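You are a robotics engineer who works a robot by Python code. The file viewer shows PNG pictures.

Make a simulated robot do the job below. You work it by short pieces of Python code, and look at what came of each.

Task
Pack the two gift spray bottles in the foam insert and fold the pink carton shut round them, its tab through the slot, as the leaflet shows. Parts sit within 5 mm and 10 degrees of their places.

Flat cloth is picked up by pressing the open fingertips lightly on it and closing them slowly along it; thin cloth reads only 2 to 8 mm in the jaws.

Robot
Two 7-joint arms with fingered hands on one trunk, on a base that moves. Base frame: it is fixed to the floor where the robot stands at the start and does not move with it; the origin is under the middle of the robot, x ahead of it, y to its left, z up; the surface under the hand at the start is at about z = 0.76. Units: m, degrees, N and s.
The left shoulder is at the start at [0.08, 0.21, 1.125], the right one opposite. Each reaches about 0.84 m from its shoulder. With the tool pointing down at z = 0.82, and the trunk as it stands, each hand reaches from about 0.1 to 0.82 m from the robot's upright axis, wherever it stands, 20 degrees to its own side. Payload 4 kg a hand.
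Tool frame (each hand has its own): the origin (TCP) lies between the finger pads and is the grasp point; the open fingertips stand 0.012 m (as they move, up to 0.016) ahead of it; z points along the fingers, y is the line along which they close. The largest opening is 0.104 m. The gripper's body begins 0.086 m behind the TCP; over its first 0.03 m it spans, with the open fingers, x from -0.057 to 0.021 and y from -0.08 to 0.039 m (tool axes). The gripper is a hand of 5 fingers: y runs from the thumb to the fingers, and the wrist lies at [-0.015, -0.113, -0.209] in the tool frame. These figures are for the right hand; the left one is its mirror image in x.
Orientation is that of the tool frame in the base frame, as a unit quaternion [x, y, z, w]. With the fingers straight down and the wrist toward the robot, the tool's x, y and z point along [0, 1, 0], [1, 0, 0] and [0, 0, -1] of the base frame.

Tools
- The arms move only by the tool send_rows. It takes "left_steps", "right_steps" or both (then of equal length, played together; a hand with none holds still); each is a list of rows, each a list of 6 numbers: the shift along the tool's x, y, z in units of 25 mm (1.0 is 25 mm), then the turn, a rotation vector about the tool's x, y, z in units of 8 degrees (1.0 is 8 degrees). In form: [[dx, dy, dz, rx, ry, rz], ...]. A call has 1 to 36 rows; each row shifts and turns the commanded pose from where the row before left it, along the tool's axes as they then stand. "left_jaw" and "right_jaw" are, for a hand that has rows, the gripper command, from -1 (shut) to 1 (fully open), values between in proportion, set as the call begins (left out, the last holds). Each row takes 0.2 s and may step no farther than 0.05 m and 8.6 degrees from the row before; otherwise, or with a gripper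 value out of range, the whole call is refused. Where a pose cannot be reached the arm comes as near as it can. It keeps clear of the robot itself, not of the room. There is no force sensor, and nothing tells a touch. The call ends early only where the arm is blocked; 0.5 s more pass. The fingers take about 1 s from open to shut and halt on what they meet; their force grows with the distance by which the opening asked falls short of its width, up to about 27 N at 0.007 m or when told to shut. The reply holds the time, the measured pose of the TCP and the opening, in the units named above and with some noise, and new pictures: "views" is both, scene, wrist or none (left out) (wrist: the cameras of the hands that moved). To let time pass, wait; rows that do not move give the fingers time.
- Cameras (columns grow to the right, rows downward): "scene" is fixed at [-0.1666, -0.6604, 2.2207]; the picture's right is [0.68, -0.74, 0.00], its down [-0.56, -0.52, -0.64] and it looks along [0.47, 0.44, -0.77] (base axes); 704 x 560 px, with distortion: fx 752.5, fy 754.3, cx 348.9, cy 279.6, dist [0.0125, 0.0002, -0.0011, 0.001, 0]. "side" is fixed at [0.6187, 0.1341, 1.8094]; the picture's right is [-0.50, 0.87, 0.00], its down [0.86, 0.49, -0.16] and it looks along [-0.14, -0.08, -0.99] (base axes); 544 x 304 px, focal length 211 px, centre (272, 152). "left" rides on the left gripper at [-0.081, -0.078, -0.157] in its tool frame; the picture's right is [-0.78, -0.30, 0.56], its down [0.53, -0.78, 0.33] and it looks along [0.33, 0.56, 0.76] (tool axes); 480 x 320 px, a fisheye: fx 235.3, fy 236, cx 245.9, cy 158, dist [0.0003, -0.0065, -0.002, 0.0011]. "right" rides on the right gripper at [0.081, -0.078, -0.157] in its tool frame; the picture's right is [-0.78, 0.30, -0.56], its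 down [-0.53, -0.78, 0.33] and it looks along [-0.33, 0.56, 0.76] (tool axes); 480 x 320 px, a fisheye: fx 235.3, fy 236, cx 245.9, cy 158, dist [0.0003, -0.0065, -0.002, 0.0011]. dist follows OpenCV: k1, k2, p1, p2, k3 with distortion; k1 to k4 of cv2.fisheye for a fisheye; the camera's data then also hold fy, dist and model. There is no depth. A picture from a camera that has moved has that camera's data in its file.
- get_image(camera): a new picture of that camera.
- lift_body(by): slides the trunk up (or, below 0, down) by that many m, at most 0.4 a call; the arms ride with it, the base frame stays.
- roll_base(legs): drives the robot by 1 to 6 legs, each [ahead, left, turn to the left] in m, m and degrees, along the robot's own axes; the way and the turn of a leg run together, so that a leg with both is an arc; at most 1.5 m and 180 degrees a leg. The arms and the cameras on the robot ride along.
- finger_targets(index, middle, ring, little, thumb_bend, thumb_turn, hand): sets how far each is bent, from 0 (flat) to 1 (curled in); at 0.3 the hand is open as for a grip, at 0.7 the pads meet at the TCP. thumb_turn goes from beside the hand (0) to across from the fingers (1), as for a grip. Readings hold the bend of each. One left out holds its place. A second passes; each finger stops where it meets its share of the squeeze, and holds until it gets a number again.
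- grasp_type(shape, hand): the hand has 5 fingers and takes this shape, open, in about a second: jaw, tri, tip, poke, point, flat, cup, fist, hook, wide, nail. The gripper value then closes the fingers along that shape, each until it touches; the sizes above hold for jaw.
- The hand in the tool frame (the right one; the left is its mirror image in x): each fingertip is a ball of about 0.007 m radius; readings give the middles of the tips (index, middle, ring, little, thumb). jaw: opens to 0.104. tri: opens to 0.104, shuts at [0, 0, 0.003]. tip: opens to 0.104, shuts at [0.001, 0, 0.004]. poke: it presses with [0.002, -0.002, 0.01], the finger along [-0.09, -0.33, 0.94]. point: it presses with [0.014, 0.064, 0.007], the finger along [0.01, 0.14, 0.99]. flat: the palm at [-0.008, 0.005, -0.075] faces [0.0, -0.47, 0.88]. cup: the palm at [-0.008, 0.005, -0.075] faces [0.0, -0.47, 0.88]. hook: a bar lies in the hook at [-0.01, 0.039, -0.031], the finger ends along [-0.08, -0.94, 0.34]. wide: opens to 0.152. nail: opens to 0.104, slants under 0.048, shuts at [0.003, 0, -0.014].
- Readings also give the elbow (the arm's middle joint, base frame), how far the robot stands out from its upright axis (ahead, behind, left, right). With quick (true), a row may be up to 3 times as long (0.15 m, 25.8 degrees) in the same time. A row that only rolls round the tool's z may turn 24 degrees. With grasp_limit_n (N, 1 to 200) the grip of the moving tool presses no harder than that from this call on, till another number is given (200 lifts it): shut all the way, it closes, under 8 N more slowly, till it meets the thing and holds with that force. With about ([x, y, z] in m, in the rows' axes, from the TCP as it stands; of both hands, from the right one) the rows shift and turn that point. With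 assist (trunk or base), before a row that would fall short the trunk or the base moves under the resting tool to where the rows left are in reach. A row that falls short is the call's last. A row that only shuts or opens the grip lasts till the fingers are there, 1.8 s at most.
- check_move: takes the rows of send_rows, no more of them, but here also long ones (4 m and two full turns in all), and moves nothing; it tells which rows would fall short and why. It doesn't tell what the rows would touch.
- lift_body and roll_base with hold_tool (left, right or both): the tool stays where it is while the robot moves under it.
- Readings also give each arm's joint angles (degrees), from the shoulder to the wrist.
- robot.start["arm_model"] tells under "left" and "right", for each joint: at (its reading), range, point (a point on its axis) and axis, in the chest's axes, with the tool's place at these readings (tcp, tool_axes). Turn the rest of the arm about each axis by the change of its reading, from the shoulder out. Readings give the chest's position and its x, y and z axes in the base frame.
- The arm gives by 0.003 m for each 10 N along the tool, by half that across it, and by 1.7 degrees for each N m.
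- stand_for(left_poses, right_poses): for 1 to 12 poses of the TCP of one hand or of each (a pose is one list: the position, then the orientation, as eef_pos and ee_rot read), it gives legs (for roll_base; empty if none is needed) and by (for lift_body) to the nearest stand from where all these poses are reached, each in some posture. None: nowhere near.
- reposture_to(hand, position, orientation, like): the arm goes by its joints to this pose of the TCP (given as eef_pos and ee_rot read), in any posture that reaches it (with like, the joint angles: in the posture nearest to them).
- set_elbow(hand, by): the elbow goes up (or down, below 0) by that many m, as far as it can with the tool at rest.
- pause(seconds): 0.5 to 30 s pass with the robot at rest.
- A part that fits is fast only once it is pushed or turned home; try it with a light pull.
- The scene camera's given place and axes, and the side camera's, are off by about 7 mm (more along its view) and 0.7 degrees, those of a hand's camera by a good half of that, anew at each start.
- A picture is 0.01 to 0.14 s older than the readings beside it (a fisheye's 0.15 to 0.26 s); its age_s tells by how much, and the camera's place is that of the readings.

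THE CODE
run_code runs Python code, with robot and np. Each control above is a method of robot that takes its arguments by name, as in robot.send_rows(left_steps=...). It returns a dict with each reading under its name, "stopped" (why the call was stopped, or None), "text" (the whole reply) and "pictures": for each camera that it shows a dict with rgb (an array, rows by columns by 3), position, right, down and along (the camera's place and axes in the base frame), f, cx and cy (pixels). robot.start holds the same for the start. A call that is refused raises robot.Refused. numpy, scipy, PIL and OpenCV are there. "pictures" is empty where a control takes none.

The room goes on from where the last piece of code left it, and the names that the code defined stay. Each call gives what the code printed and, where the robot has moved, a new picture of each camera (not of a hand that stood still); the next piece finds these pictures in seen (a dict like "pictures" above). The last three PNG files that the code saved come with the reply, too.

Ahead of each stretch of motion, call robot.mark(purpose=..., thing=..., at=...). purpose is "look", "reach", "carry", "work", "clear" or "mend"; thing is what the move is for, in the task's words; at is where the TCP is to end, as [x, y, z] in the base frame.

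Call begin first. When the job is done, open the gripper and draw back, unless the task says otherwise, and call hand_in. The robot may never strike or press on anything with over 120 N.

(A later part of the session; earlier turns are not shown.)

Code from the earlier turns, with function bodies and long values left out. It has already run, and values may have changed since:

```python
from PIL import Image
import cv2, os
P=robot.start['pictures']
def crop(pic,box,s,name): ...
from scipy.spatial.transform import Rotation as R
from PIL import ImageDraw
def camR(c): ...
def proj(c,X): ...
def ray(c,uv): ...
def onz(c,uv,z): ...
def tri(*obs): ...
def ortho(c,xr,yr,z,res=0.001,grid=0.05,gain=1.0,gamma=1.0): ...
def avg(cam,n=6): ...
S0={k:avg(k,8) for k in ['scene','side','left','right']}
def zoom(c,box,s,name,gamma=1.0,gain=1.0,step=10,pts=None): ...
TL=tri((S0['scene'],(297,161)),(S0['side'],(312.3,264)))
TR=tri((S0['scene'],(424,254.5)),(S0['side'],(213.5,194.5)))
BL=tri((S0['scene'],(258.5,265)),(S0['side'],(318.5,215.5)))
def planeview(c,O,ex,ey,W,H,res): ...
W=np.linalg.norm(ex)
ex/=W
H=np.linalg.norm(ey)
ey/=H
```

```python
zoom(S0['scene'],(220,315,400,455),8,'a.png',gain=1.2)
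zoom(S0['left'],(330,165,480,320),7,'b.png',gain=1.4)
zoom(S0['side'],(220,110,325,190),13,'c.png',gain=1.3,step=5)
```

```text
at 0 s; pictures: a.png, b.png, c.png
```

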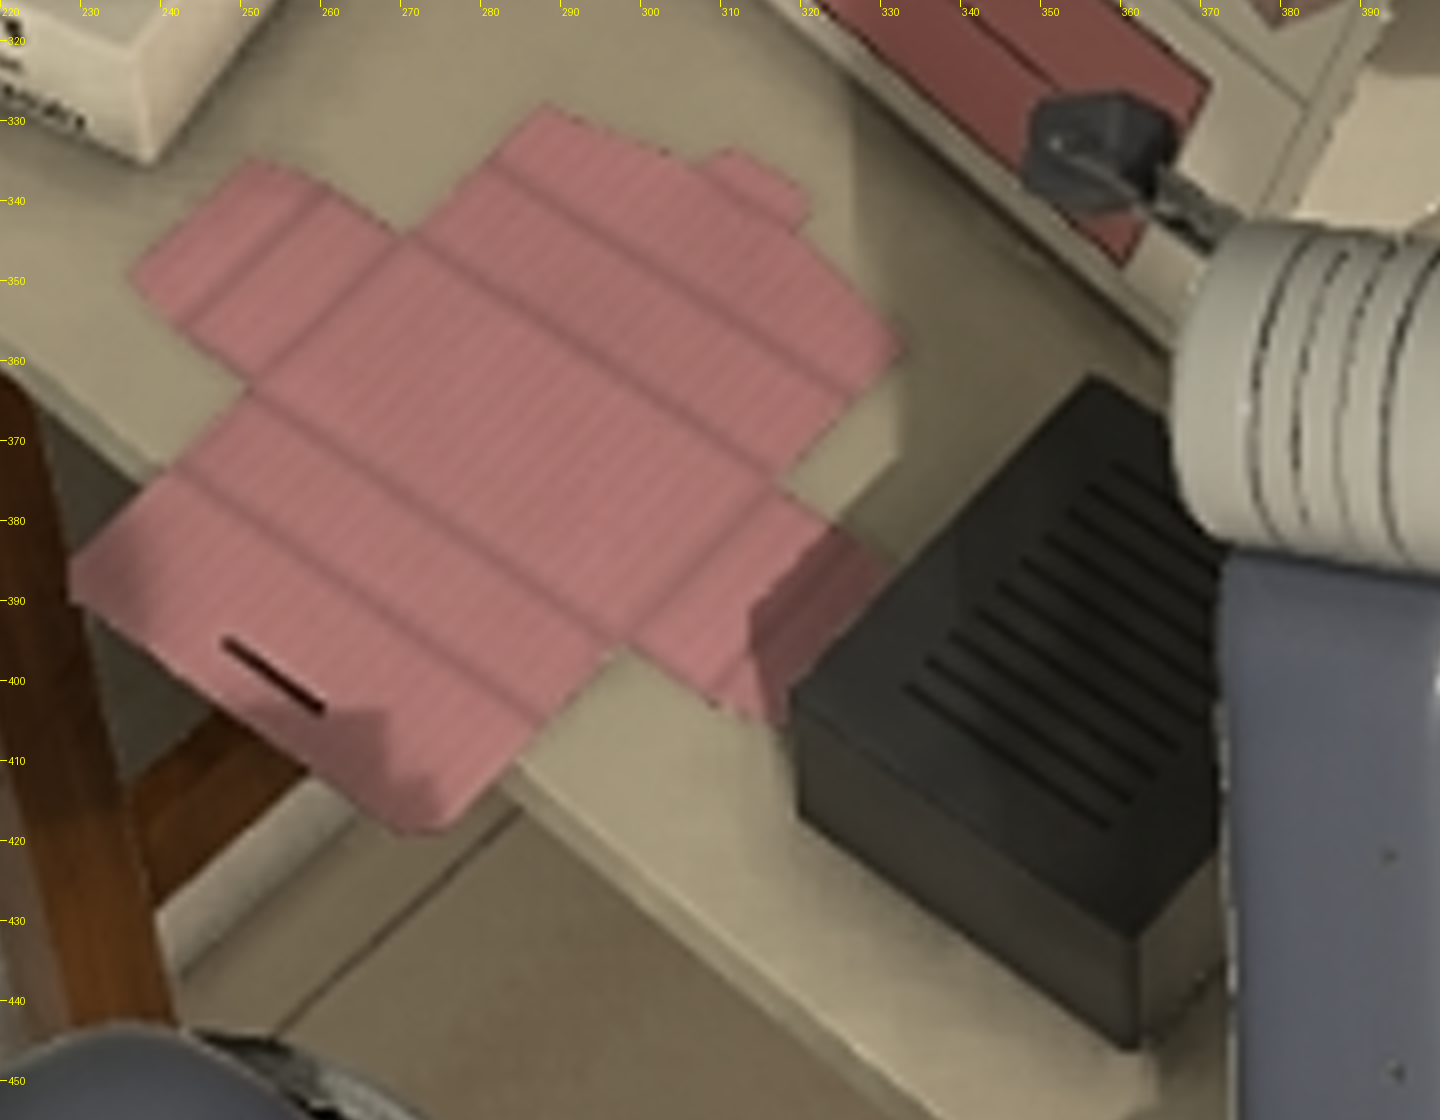

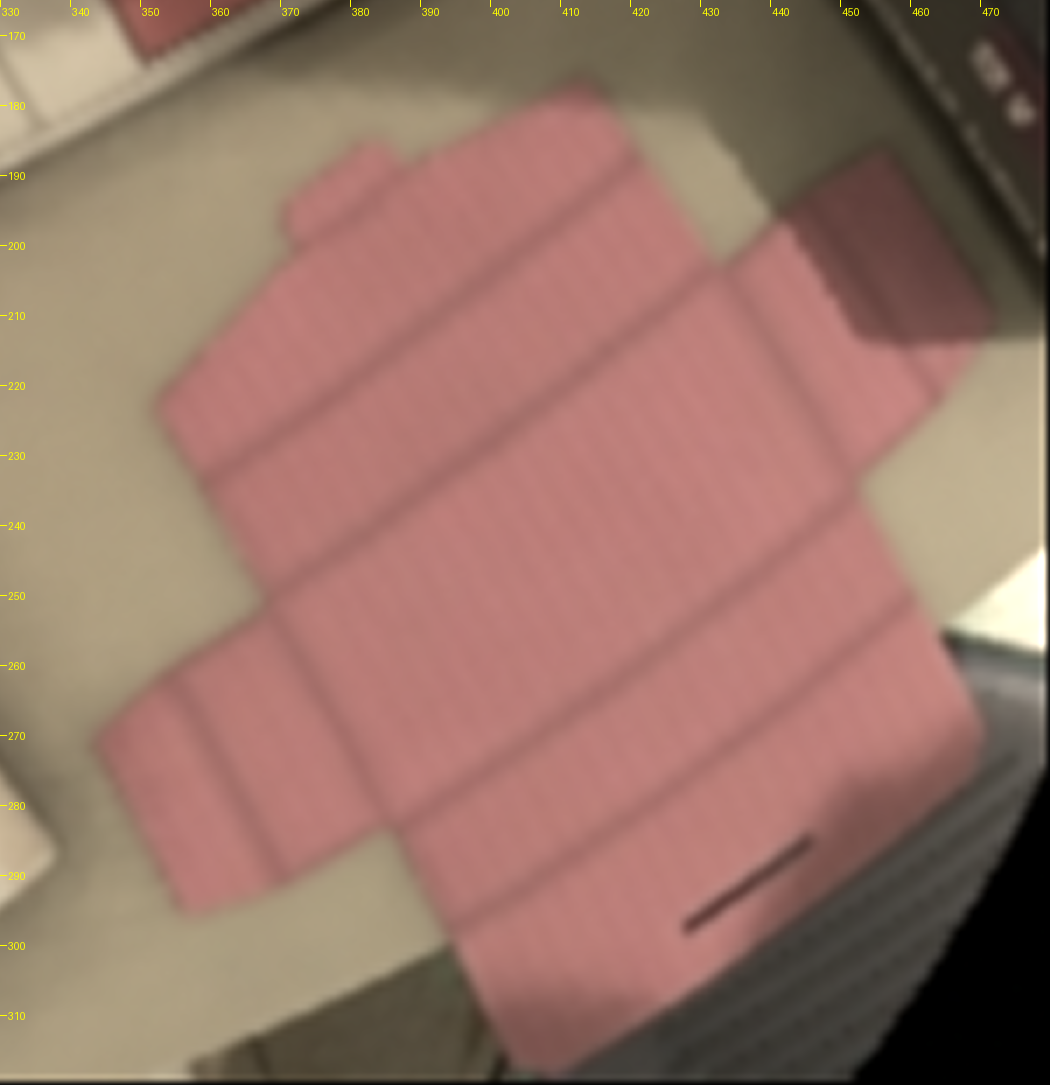

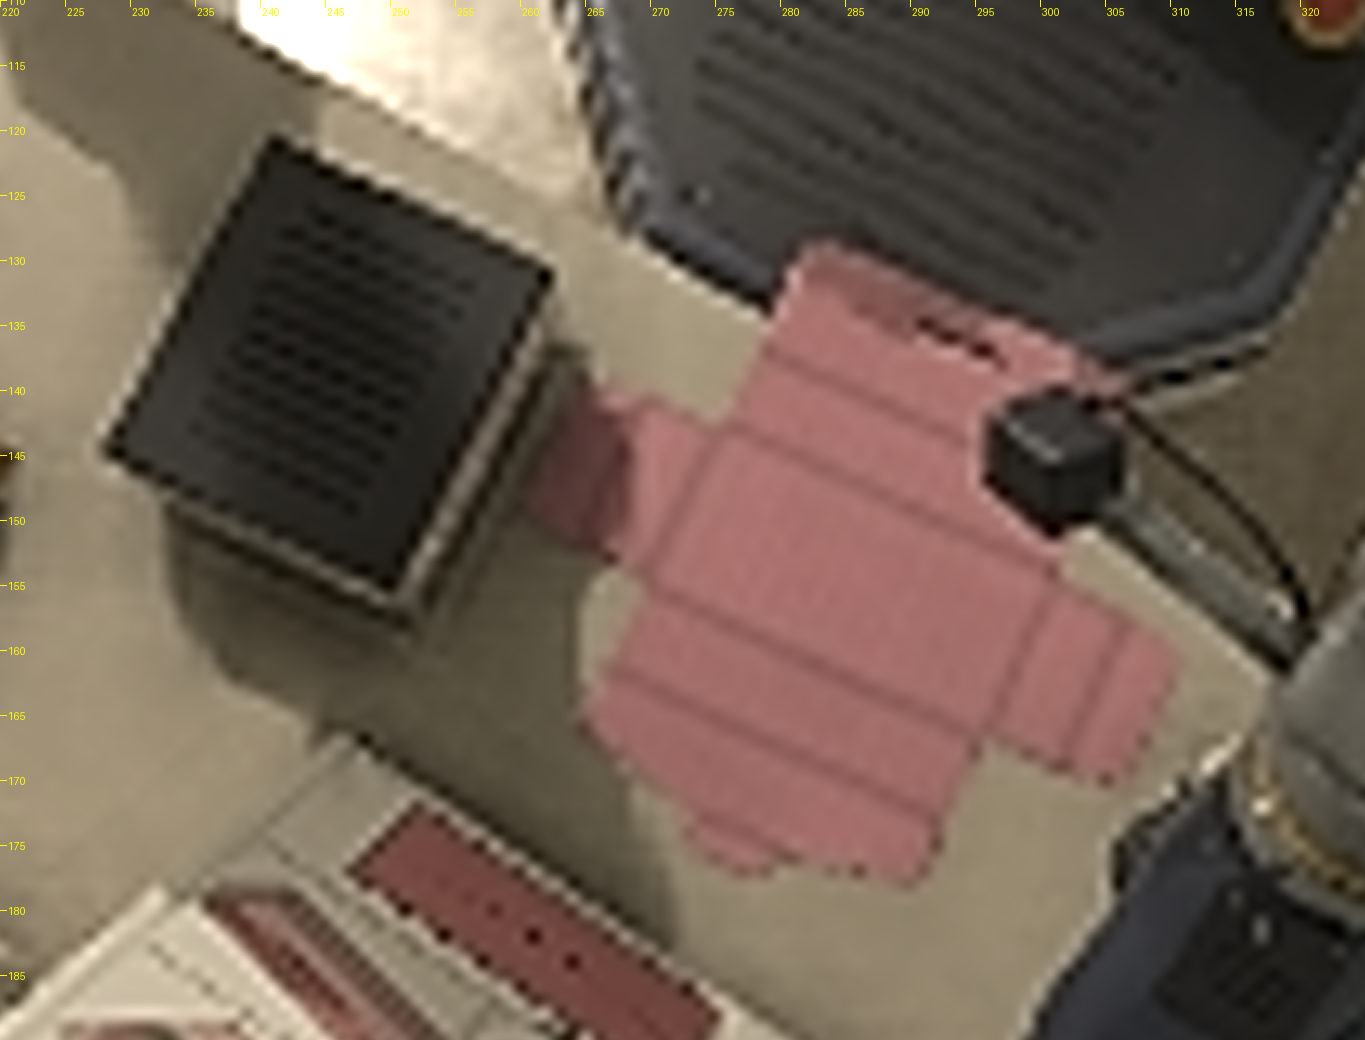

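```python
zoom(S0['right'],(0,0,250,250),5.5,'a.png',gain=1.4)
zoom(S0['scene'],(400,270,560,480),6,'b.png',gain=1.2)
zoom(S0['side'],(160,110,330,280),8,'c.png',gain=1.3,gamma=0.7,step=10)
```

```text
at 0 s; pictures: a.png, b.png, c.png
```

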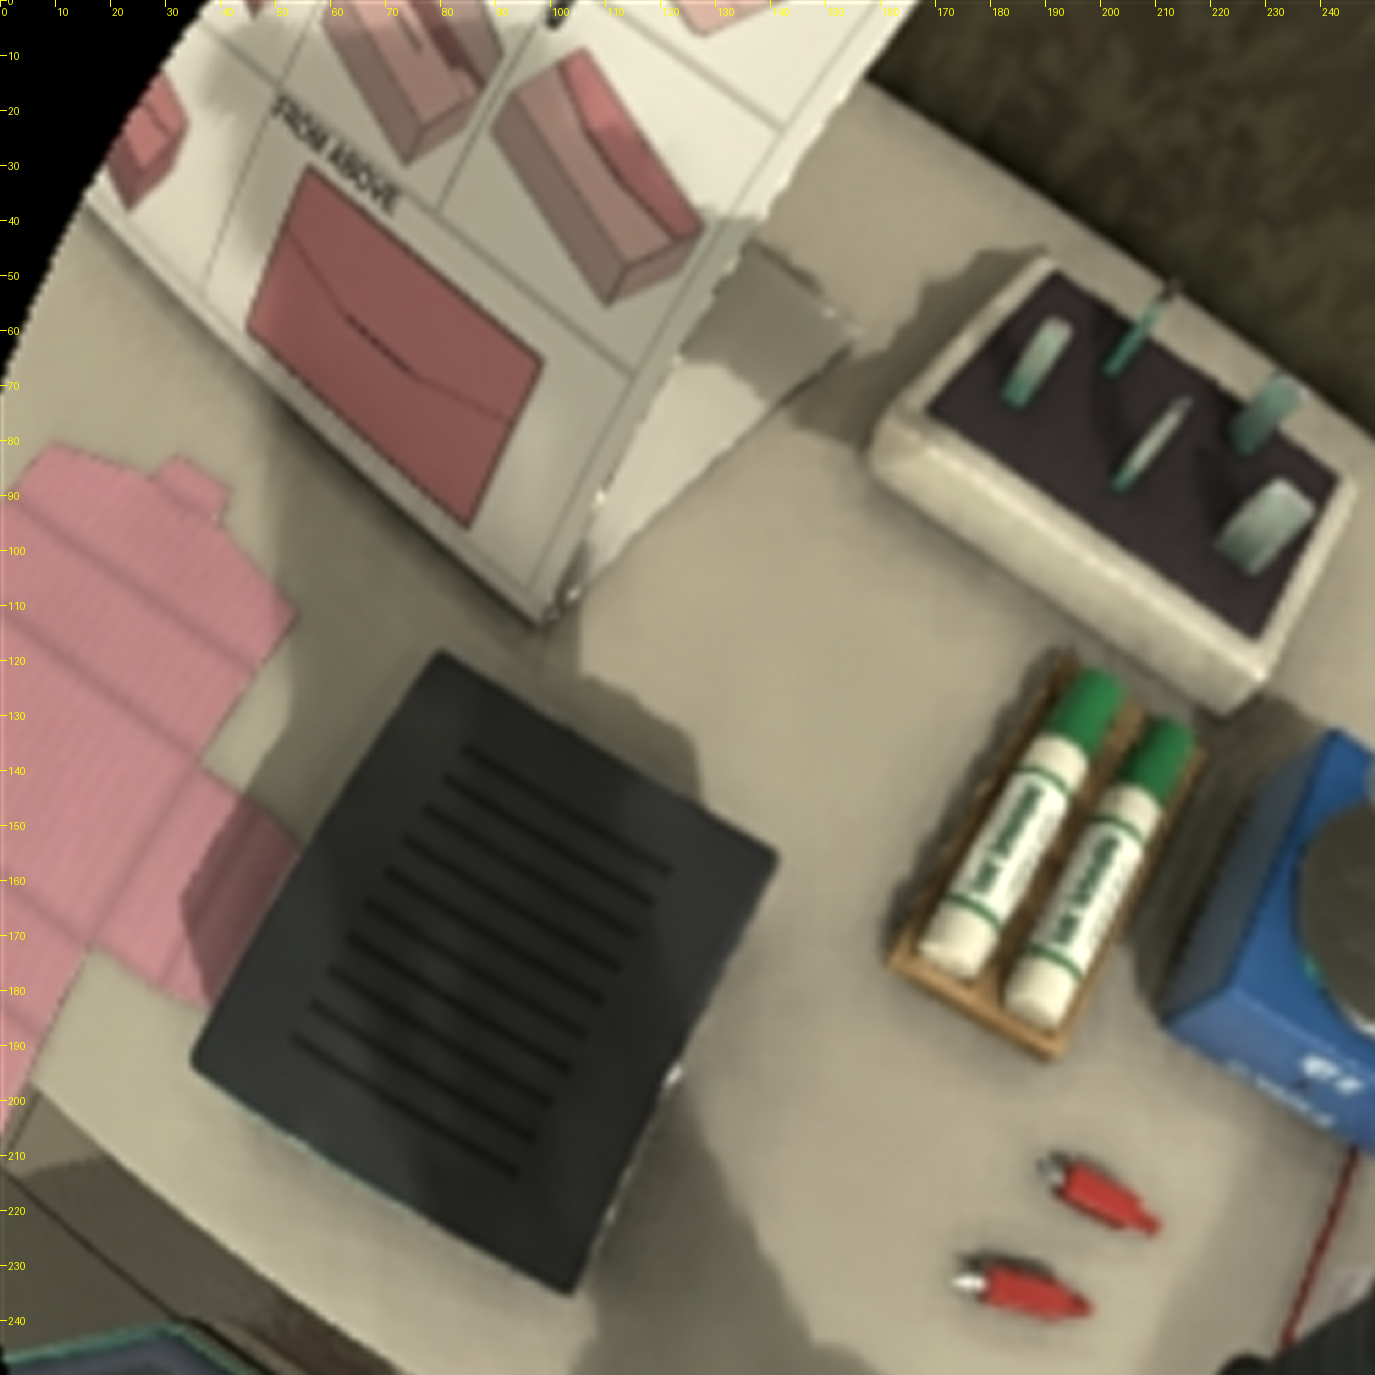

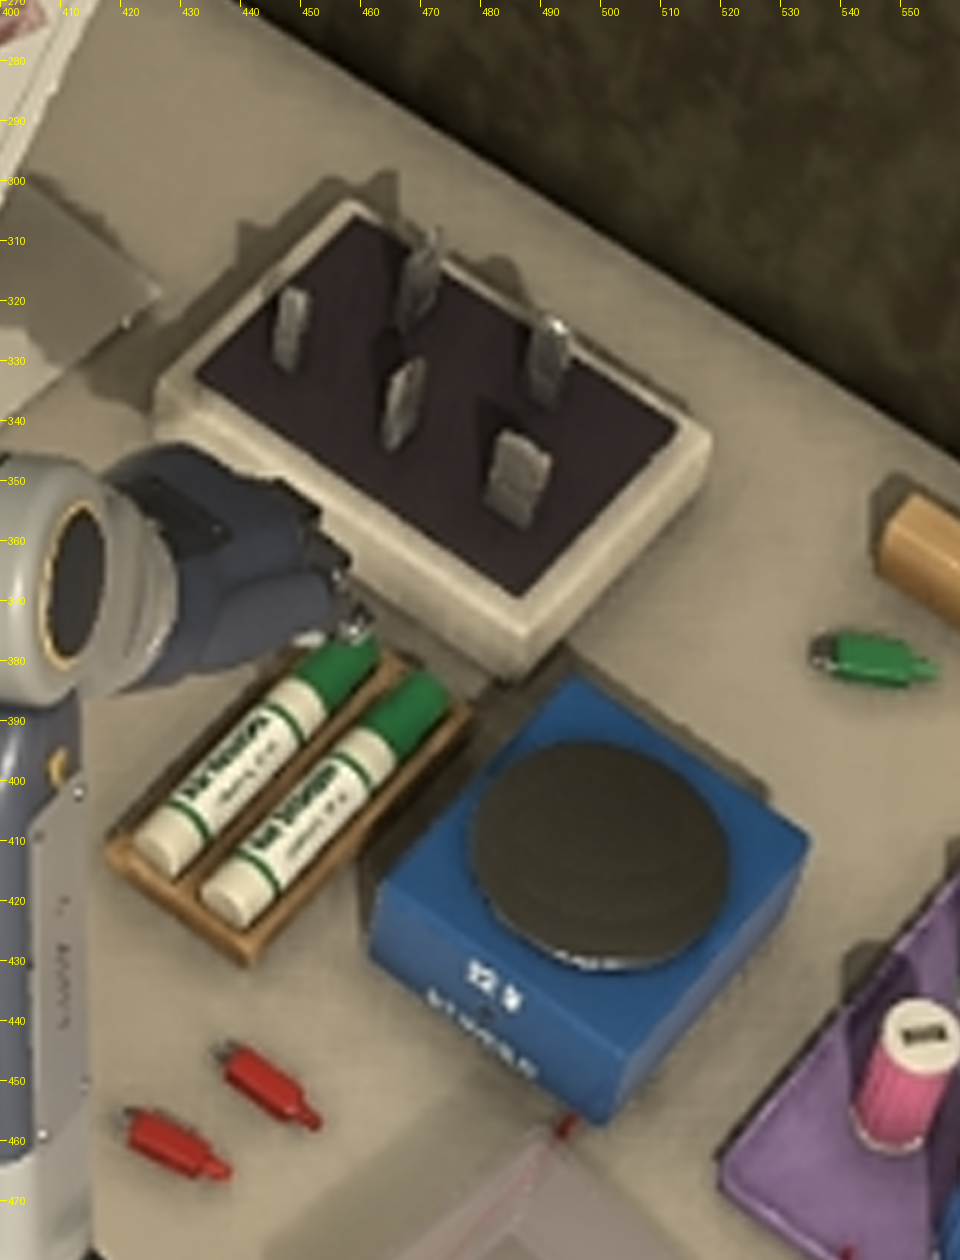

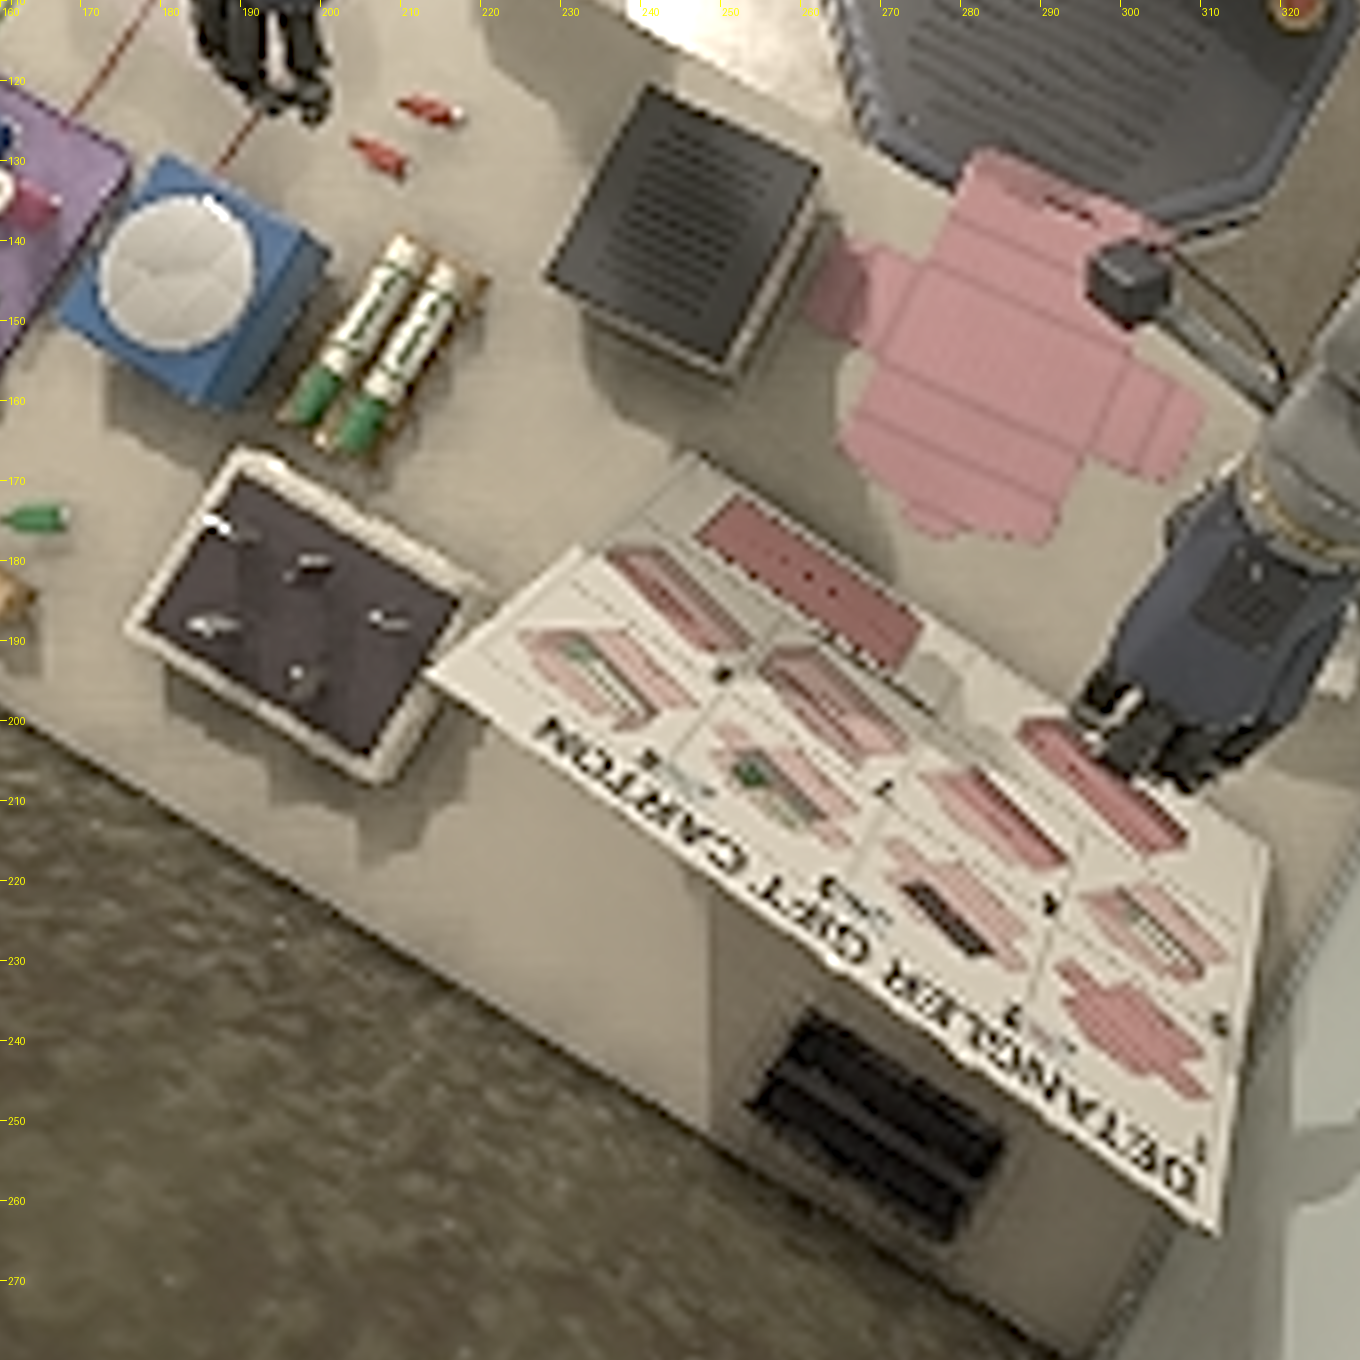

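```python
zoom(S0['scene'],(250,150,435,360),6,'a.png',gain=1.2)
zoom(S0['left'],(130,0,480,240),4,'b.png',gain=1.4)
zoom(S0['side'],(240,225,305,290),16,'c.png',gain=3,gamma=0.6,step=5)
```

```text
at 0 s; pictures: a.png, b.png, c.png
```

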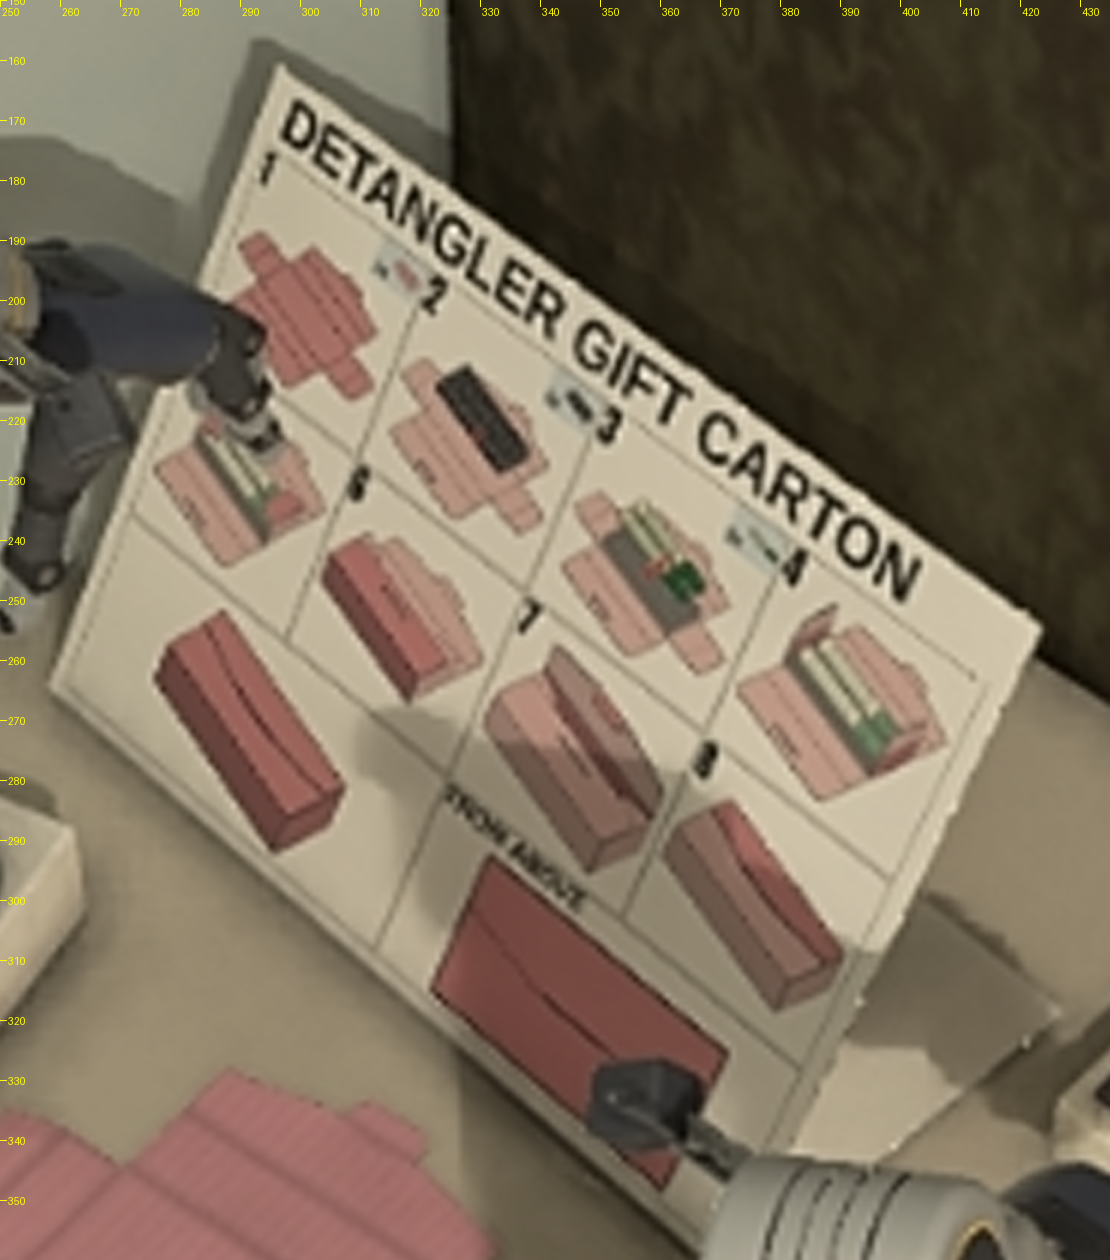

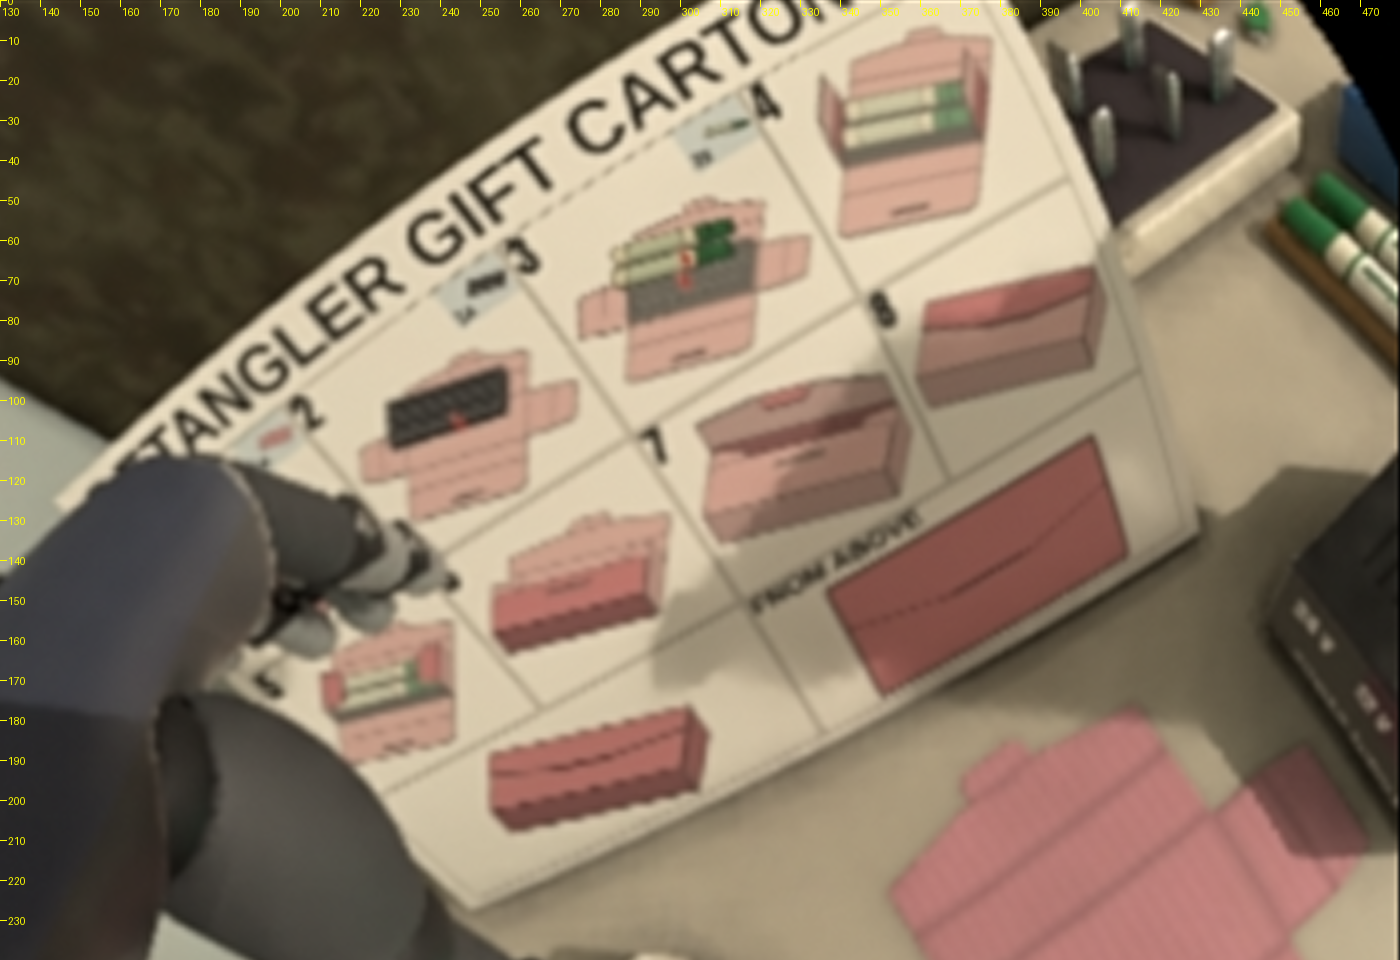

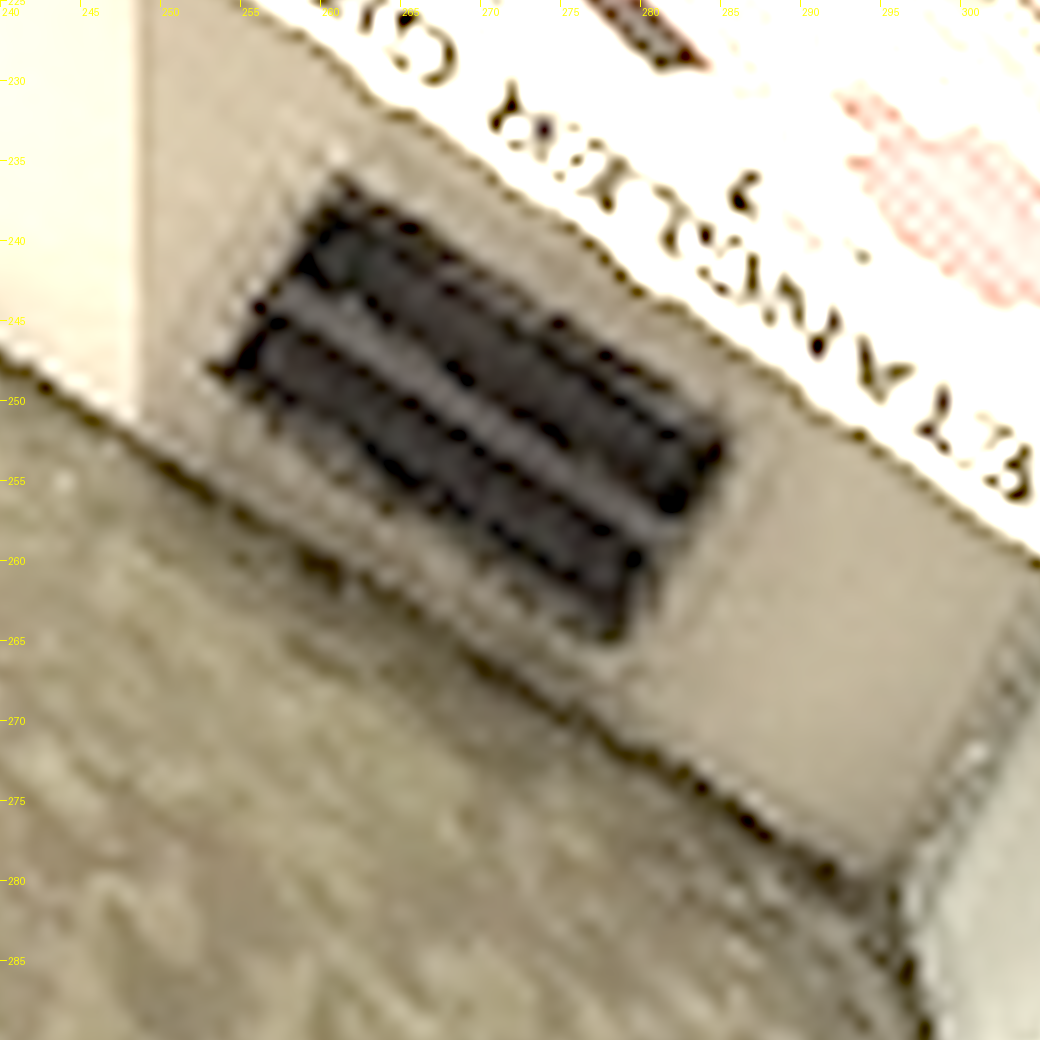

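```python
from scipy.optimize import least_squares
OBS=[]  # (view id, name, u, v, sigma)
VIEWS={k:(k,S0[k]) for k in S0}
def add(view,x0,y0,s,d,sig=0.5):
    for n,(a,b) in d.items(): OBS.append((view,n,x0+a/s,y0+b/s,sig))
add('scene',220,315,8,dict(cBFL=(403,237),cBFR=(780,482),cBNL=(250,390),cBNR=(617,642),cFL=(485,160),cFR=(857,398),cNL=(172,466),cNR=(543,722),cLF=(330,190),cLN=(184,334),cSL=(222,639),cSR=(325,712),cTL=(545,102),cTR=(904,350),pFL=(1093,374),pNL=(792,692),pNR=(1135,935)))
add('left',330,165,7,dict(cBFL=(268,607),cBFR=(720,266),cBNL=(392,825),cBNR=(857,482),cFL=(205,487),cFR=(640,157),cNL=(447,932),cNR=(915,597),cLF=(172,674),cLN=(287,882),cSL=(683,932),cSR=(815,840),cTL=(152,402),cTR=(590,75)))
add('side',220,110,13,dict(cBNR=(722,428),cBFR=(648,585),cBFL=(987,735),cBNL=(1055,578),cFR=(612,665),cFL=(942,822),cNR=(763,348),cLN=(1128,622),cLF=(1065,768),cSR=(915,322),cSL=(1003,358),cTR=(580,725),cTL=(918,888),pNR=(272,135),pNL=(555,272),pFL=(393,594),pFR=(102,452)))
add('right',0,0,5.5,dict(cBFR=(197,763),cBNR=(92,945),cFR=(256,671),cTR=(297,612),cTL=(55,441),pFL=(441,650),pFR=(779,852),pNR=(572,1298),pNL=(189,1063),rTL=(310,163),rTR=(543,360),rBR=(468,529),rBL=(246,328),g34b=(438,208),gRb=(632,378),gRa=(783,131),gMc=(207,293),dFL=(1057,270),dFR=(1342,478),dNR=(1257,640),dNL=(925,410),k1=(1100,1195),k2=(1025,1295)))
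add('scene',400,270,6,dict(dFL=(355,215),dFR=(679,428),dNR=(522,597),dNL=(195,375),k1=(262,1083),k2=(165,1143),k3=(875,657)))
add('side',160,110,8,dict(dNR=(245,478),dNL=(463,603),dFL=(370,757),dFR=(142,622),k1=(383,157),k2=(432,110),k3=(38,518),rBR=(738,493),rTR=(694,537),rBL=(924,625),lTR=(425,677),lTL=(1220,1235),lBL=(1269,845),lBR=(690,452)))
add('scene',250,150,6,dict(rTL=(490,853),rTR=(729,1053),rBR=(661,1191),rBL=(431,988),g34b=(622,917),gRb=(801,1070),gRa=(893,881),gMc=(373,950),gMa=(527,586),g34a=(702,733),g12b=(287,641),lTL=(279,63),lTR=(1043,628),lBL=(50,685)))
add('left',130,0,4,dict(rTL=(827,591),rTR=(1093,433),rBR=(1129,555),rBL=(884,697),g34b=(950,481),gRb=(1141,373),gRa=(1070,180),gMc=(826,735),gMa=(633,441),g34a=(857,298),g12b=(542,708),lTL=(55,497),lBL=(474,908),lBR=(1198,533),dNR=(1277,105)))
CAL={k:np.zeros(6) for k in S0}
def corr(c,p):
    M=camR(c); U,_,Vt=np.linalg.svd(M); M=U@Vt
    d=dict(c); d['position']=np.asarray(c['position'])+p[:3]@M
    M2=R.from_rotvec(p[3:]).as_matrix().T@M
    d['right'],d['down'],d['along']=M2; return d
KNOWN={}
def BA(verbose=True):
    global PT,ZT
    names=sorted({o[1] for o in OBS if o[1] not in KNOWN}); cams=list(CAL)
    X0=[]
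    for n in names:
        ob=[(corr(VIEWS[o[0]][1],CAL[VIEWS[o[0]][0]]),(o[2],o[3])) for o in OBS if o[1]==n]
        X0.append(tri(*ob)[0] if len(ob)>1 else onz(*ob[0],0.76))
    x0=np.concatenate([CAL[k] for k in cams]+[[0.76]]+X0); idx={n:i for i,n in enumerate(names)}
    def res(x,det=False):
        cal={k:x[6*i:6*i+6] for i,k in enumerate(cams)}; zt=x[24]; X=x[25:].reshape(-1,3); r=[]; dd=[]
        for vid,(ck,c) in VIEWS.items():
            oo=[o for o in OBS if o[0]==vid]
            if not oo: continue
            uv=proj(corr(c,cal[ck]),np.array([KNOWN[o[1]] if o[1] in KNOWN else X[idx[o[1]]] for o in oo]))
            e=(uv-np.array([o[2:4] for o in oo])); r.append((e/np.array([o[4] for o in oo])[:,None]).ravel())
            dd+=[(vid,o[1],ee.round(1)) for o,ee in zip(oo,e) if np.abs(ee).max()>2.5*o[4]]
        for k in cams:
            sp,sa=((0.005,0.005,0.009),np.radians(0.5)) if k in('scene','side') else ((0.003,0.003,0.004),np.radians(0.3))
            r.append(cal[k][:3]/np.array(sp)); r.append(cal[k][3:]/sa)
        r.append([(X[idx[n]][2]-zt)/0.0005 for n in names if n[0]=='c']); r.append([(zt-0.76)/0.01])
        return dd if det else np.concatenate(r)
    s=least_squares(res,x0,loss='soft_l1',x_scale='jac')
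    for i,k in enumerate(cams): CAL[k]=s.x[6*i:6*i+6]
    ZT=s.x[24]; PT={n:s.x[25+3*i:28+3*i] for n,i in idx.items()}
    cov=np.linalg.inv(s.jac.T@s.jac); sd=np.sqrt(np.diag(cov))
    if verbose:
        print('cost',s.cost,len(s.fun),'ZT',ZT,sd[24]); print(res(s.x,True))
        for k in cams: print(k,(CAL[k][:3]*1000).round(1),np.degrees(CAL[k][3:]).round(2))
        for n in names: print(n,PT[n].round(4),(sd[25+3*idx[n]:28+3*idx[n]]*1000).round(1))
BA()
def pose(r,h): return np.array(r[h+'_eef_pos'],float),R.from_quat(r[h+'_ee_rot'])
ims=[]
for h in ['left','right']:
    p,q=pose(robot.start,h); tips=p+q.apply(np.array(robot.start[h+'_fingertips']))
    uv=proj(corr(S0[h],CAL[h]),tips); print(h,uv.round(1),proj(S0[h],tips).round(1))
    zoom(S0[h],(170,90,330,300),5,h+'.png',gain=1.6,gamma=0.8,pts=uv)
```

```text
cost 28.156778156931445 281 ZT 0.7566615115045089 0.005395950179346522
[('right', 'gMc', array([-1.4,  0.2]))]
scene [-2.1  0.5 -2.3] [0.49 0.07 0.12]
side [-0.  -0.8  9.8] [-0.09 -0.16  0.18]
left [-1.   0.5 -4.4] [-0.33 -0.01 -0.03]
right [ 0.6 -1.1  5.9] [-0.08 -0.14  0.04]
cBFL [0.4792 0.1878 0.7567] [3.7 3.1 5.4]
cBFR [0.4917 0.0448 0.7566] [3.6 2.8 5.4]
cBNL [0.412  0.1814 0.7566] [3.6 3.1 5.4]
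cBNR [0.4237 0.0393 0.7567] [3.5 2.8 5.4]
cFL [0.5153 0.1895 0.7567] [3.8 3.1 5.4]
cFR [0.5276 0.0486 0.7567] [3.7 2.8 5.4]
cLF [0.4756 0.2172 0.7567] [3.7 3.3 5.4]
cLN [0.4114 0.211  0.7566] [3.6 3.2 5.4]
cNL [0.3787 0.1788 0.7566] [3.6 3.1 5.4]
cNR [0.3898 0.0378 0.7567] [3.4 2.8 5.4]
cSL [0.3475 0.1243 0.7567] [3.5 3.  5.4]
cSR [0.3504 0.0854 0.7568] [3.5 2.9 5.4]
cTL [0.5424 0.1919 0.7566] [3.8 3.2 5.4]
cTR [0.5521 0.0498 0.7568] [3.8 2.9 5.4]
dFL [ 0.8438 -0.0925  0.8038] [5.3 3.1 5.8]
dFR [ 0.8452 -0.247   0.8026] [5.4 3.4 6. ]
dNL [ 0.7425 -0.0917  0.7971] [4.8 3.  5.8]
dNR [ 0.744  -0.2469  0.7981] [4.5 3.2 5.5]
g12b [0.6743 0.2836 0.8384] [5.8 4.7 8.5]
g34a [0.6982 0.0771 0.9208] [4.3 2.8 5. ]
g34b [0.6551 0.0795 0.8452] [4.1 2.8 5.2]
gMa [0.7074 0.1784 0.917 ] [4.9 3.1 5.8]
gMc [0.619  0.1833 0.7691] [4.3 3.3 6. ]
gRa [ 0.69   -0.0238  0.9194] [4.1 2.7 4.7]
gRb [ 0.6461 -0.02    0.8427] [4.  2.7 5.1]
k1 [ 0.5348 -0.29    0.7635] [3.8 3.3 5.8]
k2 [ 0.4925 -0.2794  0.7645] [3.7 3.2 5.7]
k3 [ 0.8318 -0.3529  0.7662] [5.5 3.8 6.6]
lBL [0.6319 0.3916 0.7641] [4.7 4.8 7.3]
lBR [ 0.6008 -0.0264  0.757 ] [4.3 3.9 9.1]
lTL [0.7817 0.382  1.0244] [4.8 4.  4.7]
lTR [ 0.7503 -0.0383  1.0218] [4.3 2.9 4.7]
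pFL [ 0.5477 -0.0271  0.8222] [3.8 2.9 5.9]
pFR [ 0.5547 -0.1439  0.8249] [4.  2.8 6.7]
pNL [ 0.4151 -0.037   0.8254] [3.3 2.8 5.8]
pNR [ 0.422  -0.1539  0.8267] [3.3 2.7 5.5]
rBL [0.6187 0.1508 0.7713] [4.1 3.1 5.7]
rBR [0.6079 0.0148 0.7715] [3.9 2.8 5.6]
rTL [0.6522 0.1479 0.8302] [4.2 3.  5.4]
rTR [0.6416 0.012  0.8309] [4.  2.8 5.1]
left [[236.5 141.5]
 [223.8 150.9]
 [209.7 158.8]
 [185.3 161.8]
 [271.7 264. ]] [[235.3 143.1]
 [222.3 152.7]
 [208.  160.7]
 [183.2 163.8]
 [271.  268.6]]
right [[256.9 146.2]
 [270.2 155.3]
 [286.  162.7]
 [310.9 166.8]
 [218.8 275.5]] [[256.8 145.6]
 [269.7 154.6]
 [285.  161.8]
 [309.3 165.7]
 [219.9 270.9]]
at 0 s; pictures: left.png, right.png
```

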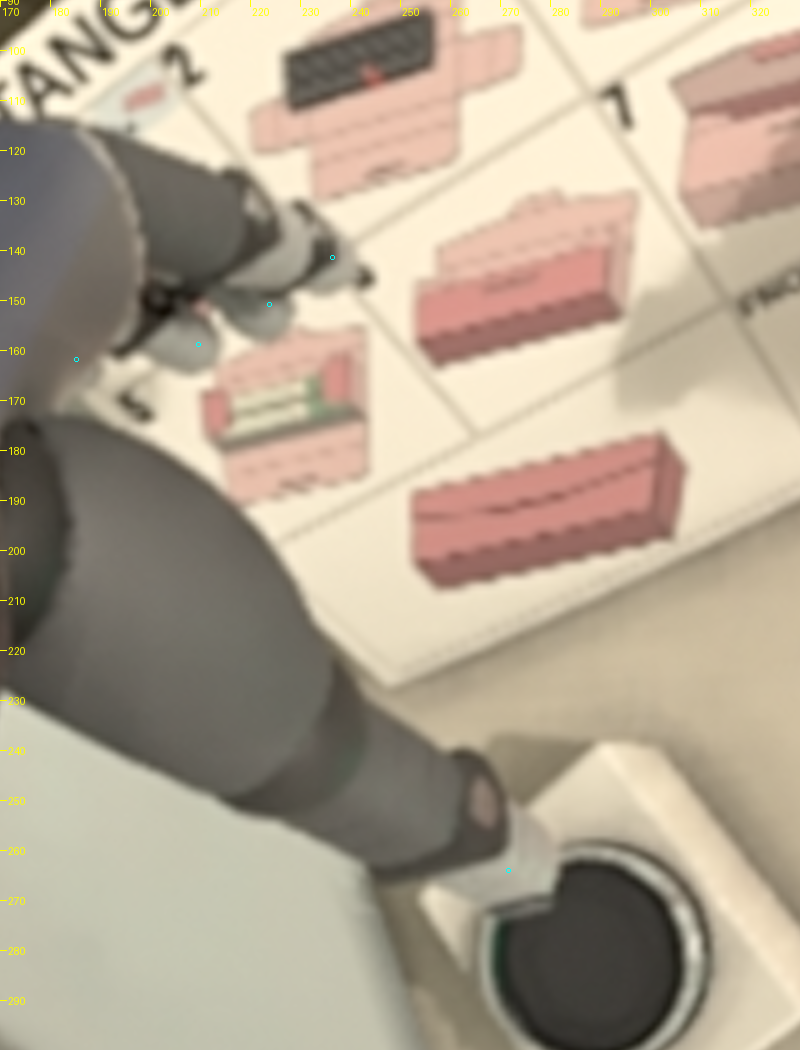

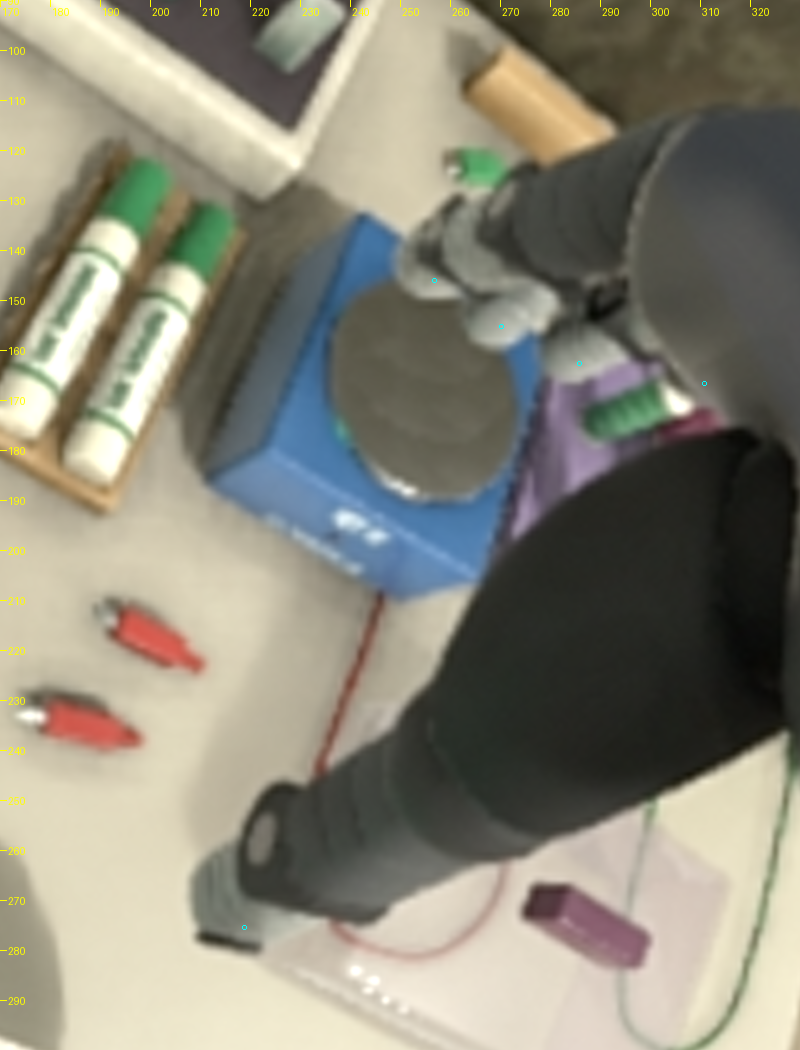

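```python
C={k:corr(S0[k],CAL[k]) for k in S0}
ortho(C['side'],(0.74,1.0),(0.1,0.5),0.772,res=0.0004,grid=0.02,gain=2.2,gamma=0.6).save('a.png')
for n,uv in dict(a=(240+340/16,225+172/16),b=(240+735/16,225+435/16),c=(240+612/16,225+648/16),d=(240+205/16,225+372/16)).items():
    print(n,onz(C['side'],uv,0.757).round(4),onz(C['side'],uv,0.775).round(4))
print('wall/table corner',onz(C['side'],(295,280.5),0.757), onz(C['side'],(245,249.5),0.757))
print('gusset end',tri((C['scene'],(250+1060/6,150+1012/6)),(C['right'],(862/5.5,330/5.5))))
zoom(C['side'],(230,0,400,150),7,'b.png',gain=1.5,gamma=0.6)
zoom(C['scene'],(0,150,300,560),3,'c.png',gain=1.3,gamma=0.7,step=20)
```

```text
a [0.8462 0.2008 0.757 ] [0.8423 0.1996 0.775 ]
b [0.8526 0.3373 0.757 ] [0.8485 0.3337 0.775 ]
c [0.9207 0.3344 0.757 ] [0.9155 0.331  0.775 ]
d [0.9139 0.1943 0.757 ] [0.9088 0.1933 0.775 ]
wall/table corner [0.93860739 0.43214648 0.757     ] [0.93666717 0.16540041 0.757     ]
gusset end (array([ 0.78533125, -0.04280299,  0.7670859 ]), [0.0006, 0.0006])
at 0 s; pictures: a.png, b.png, c.png
```

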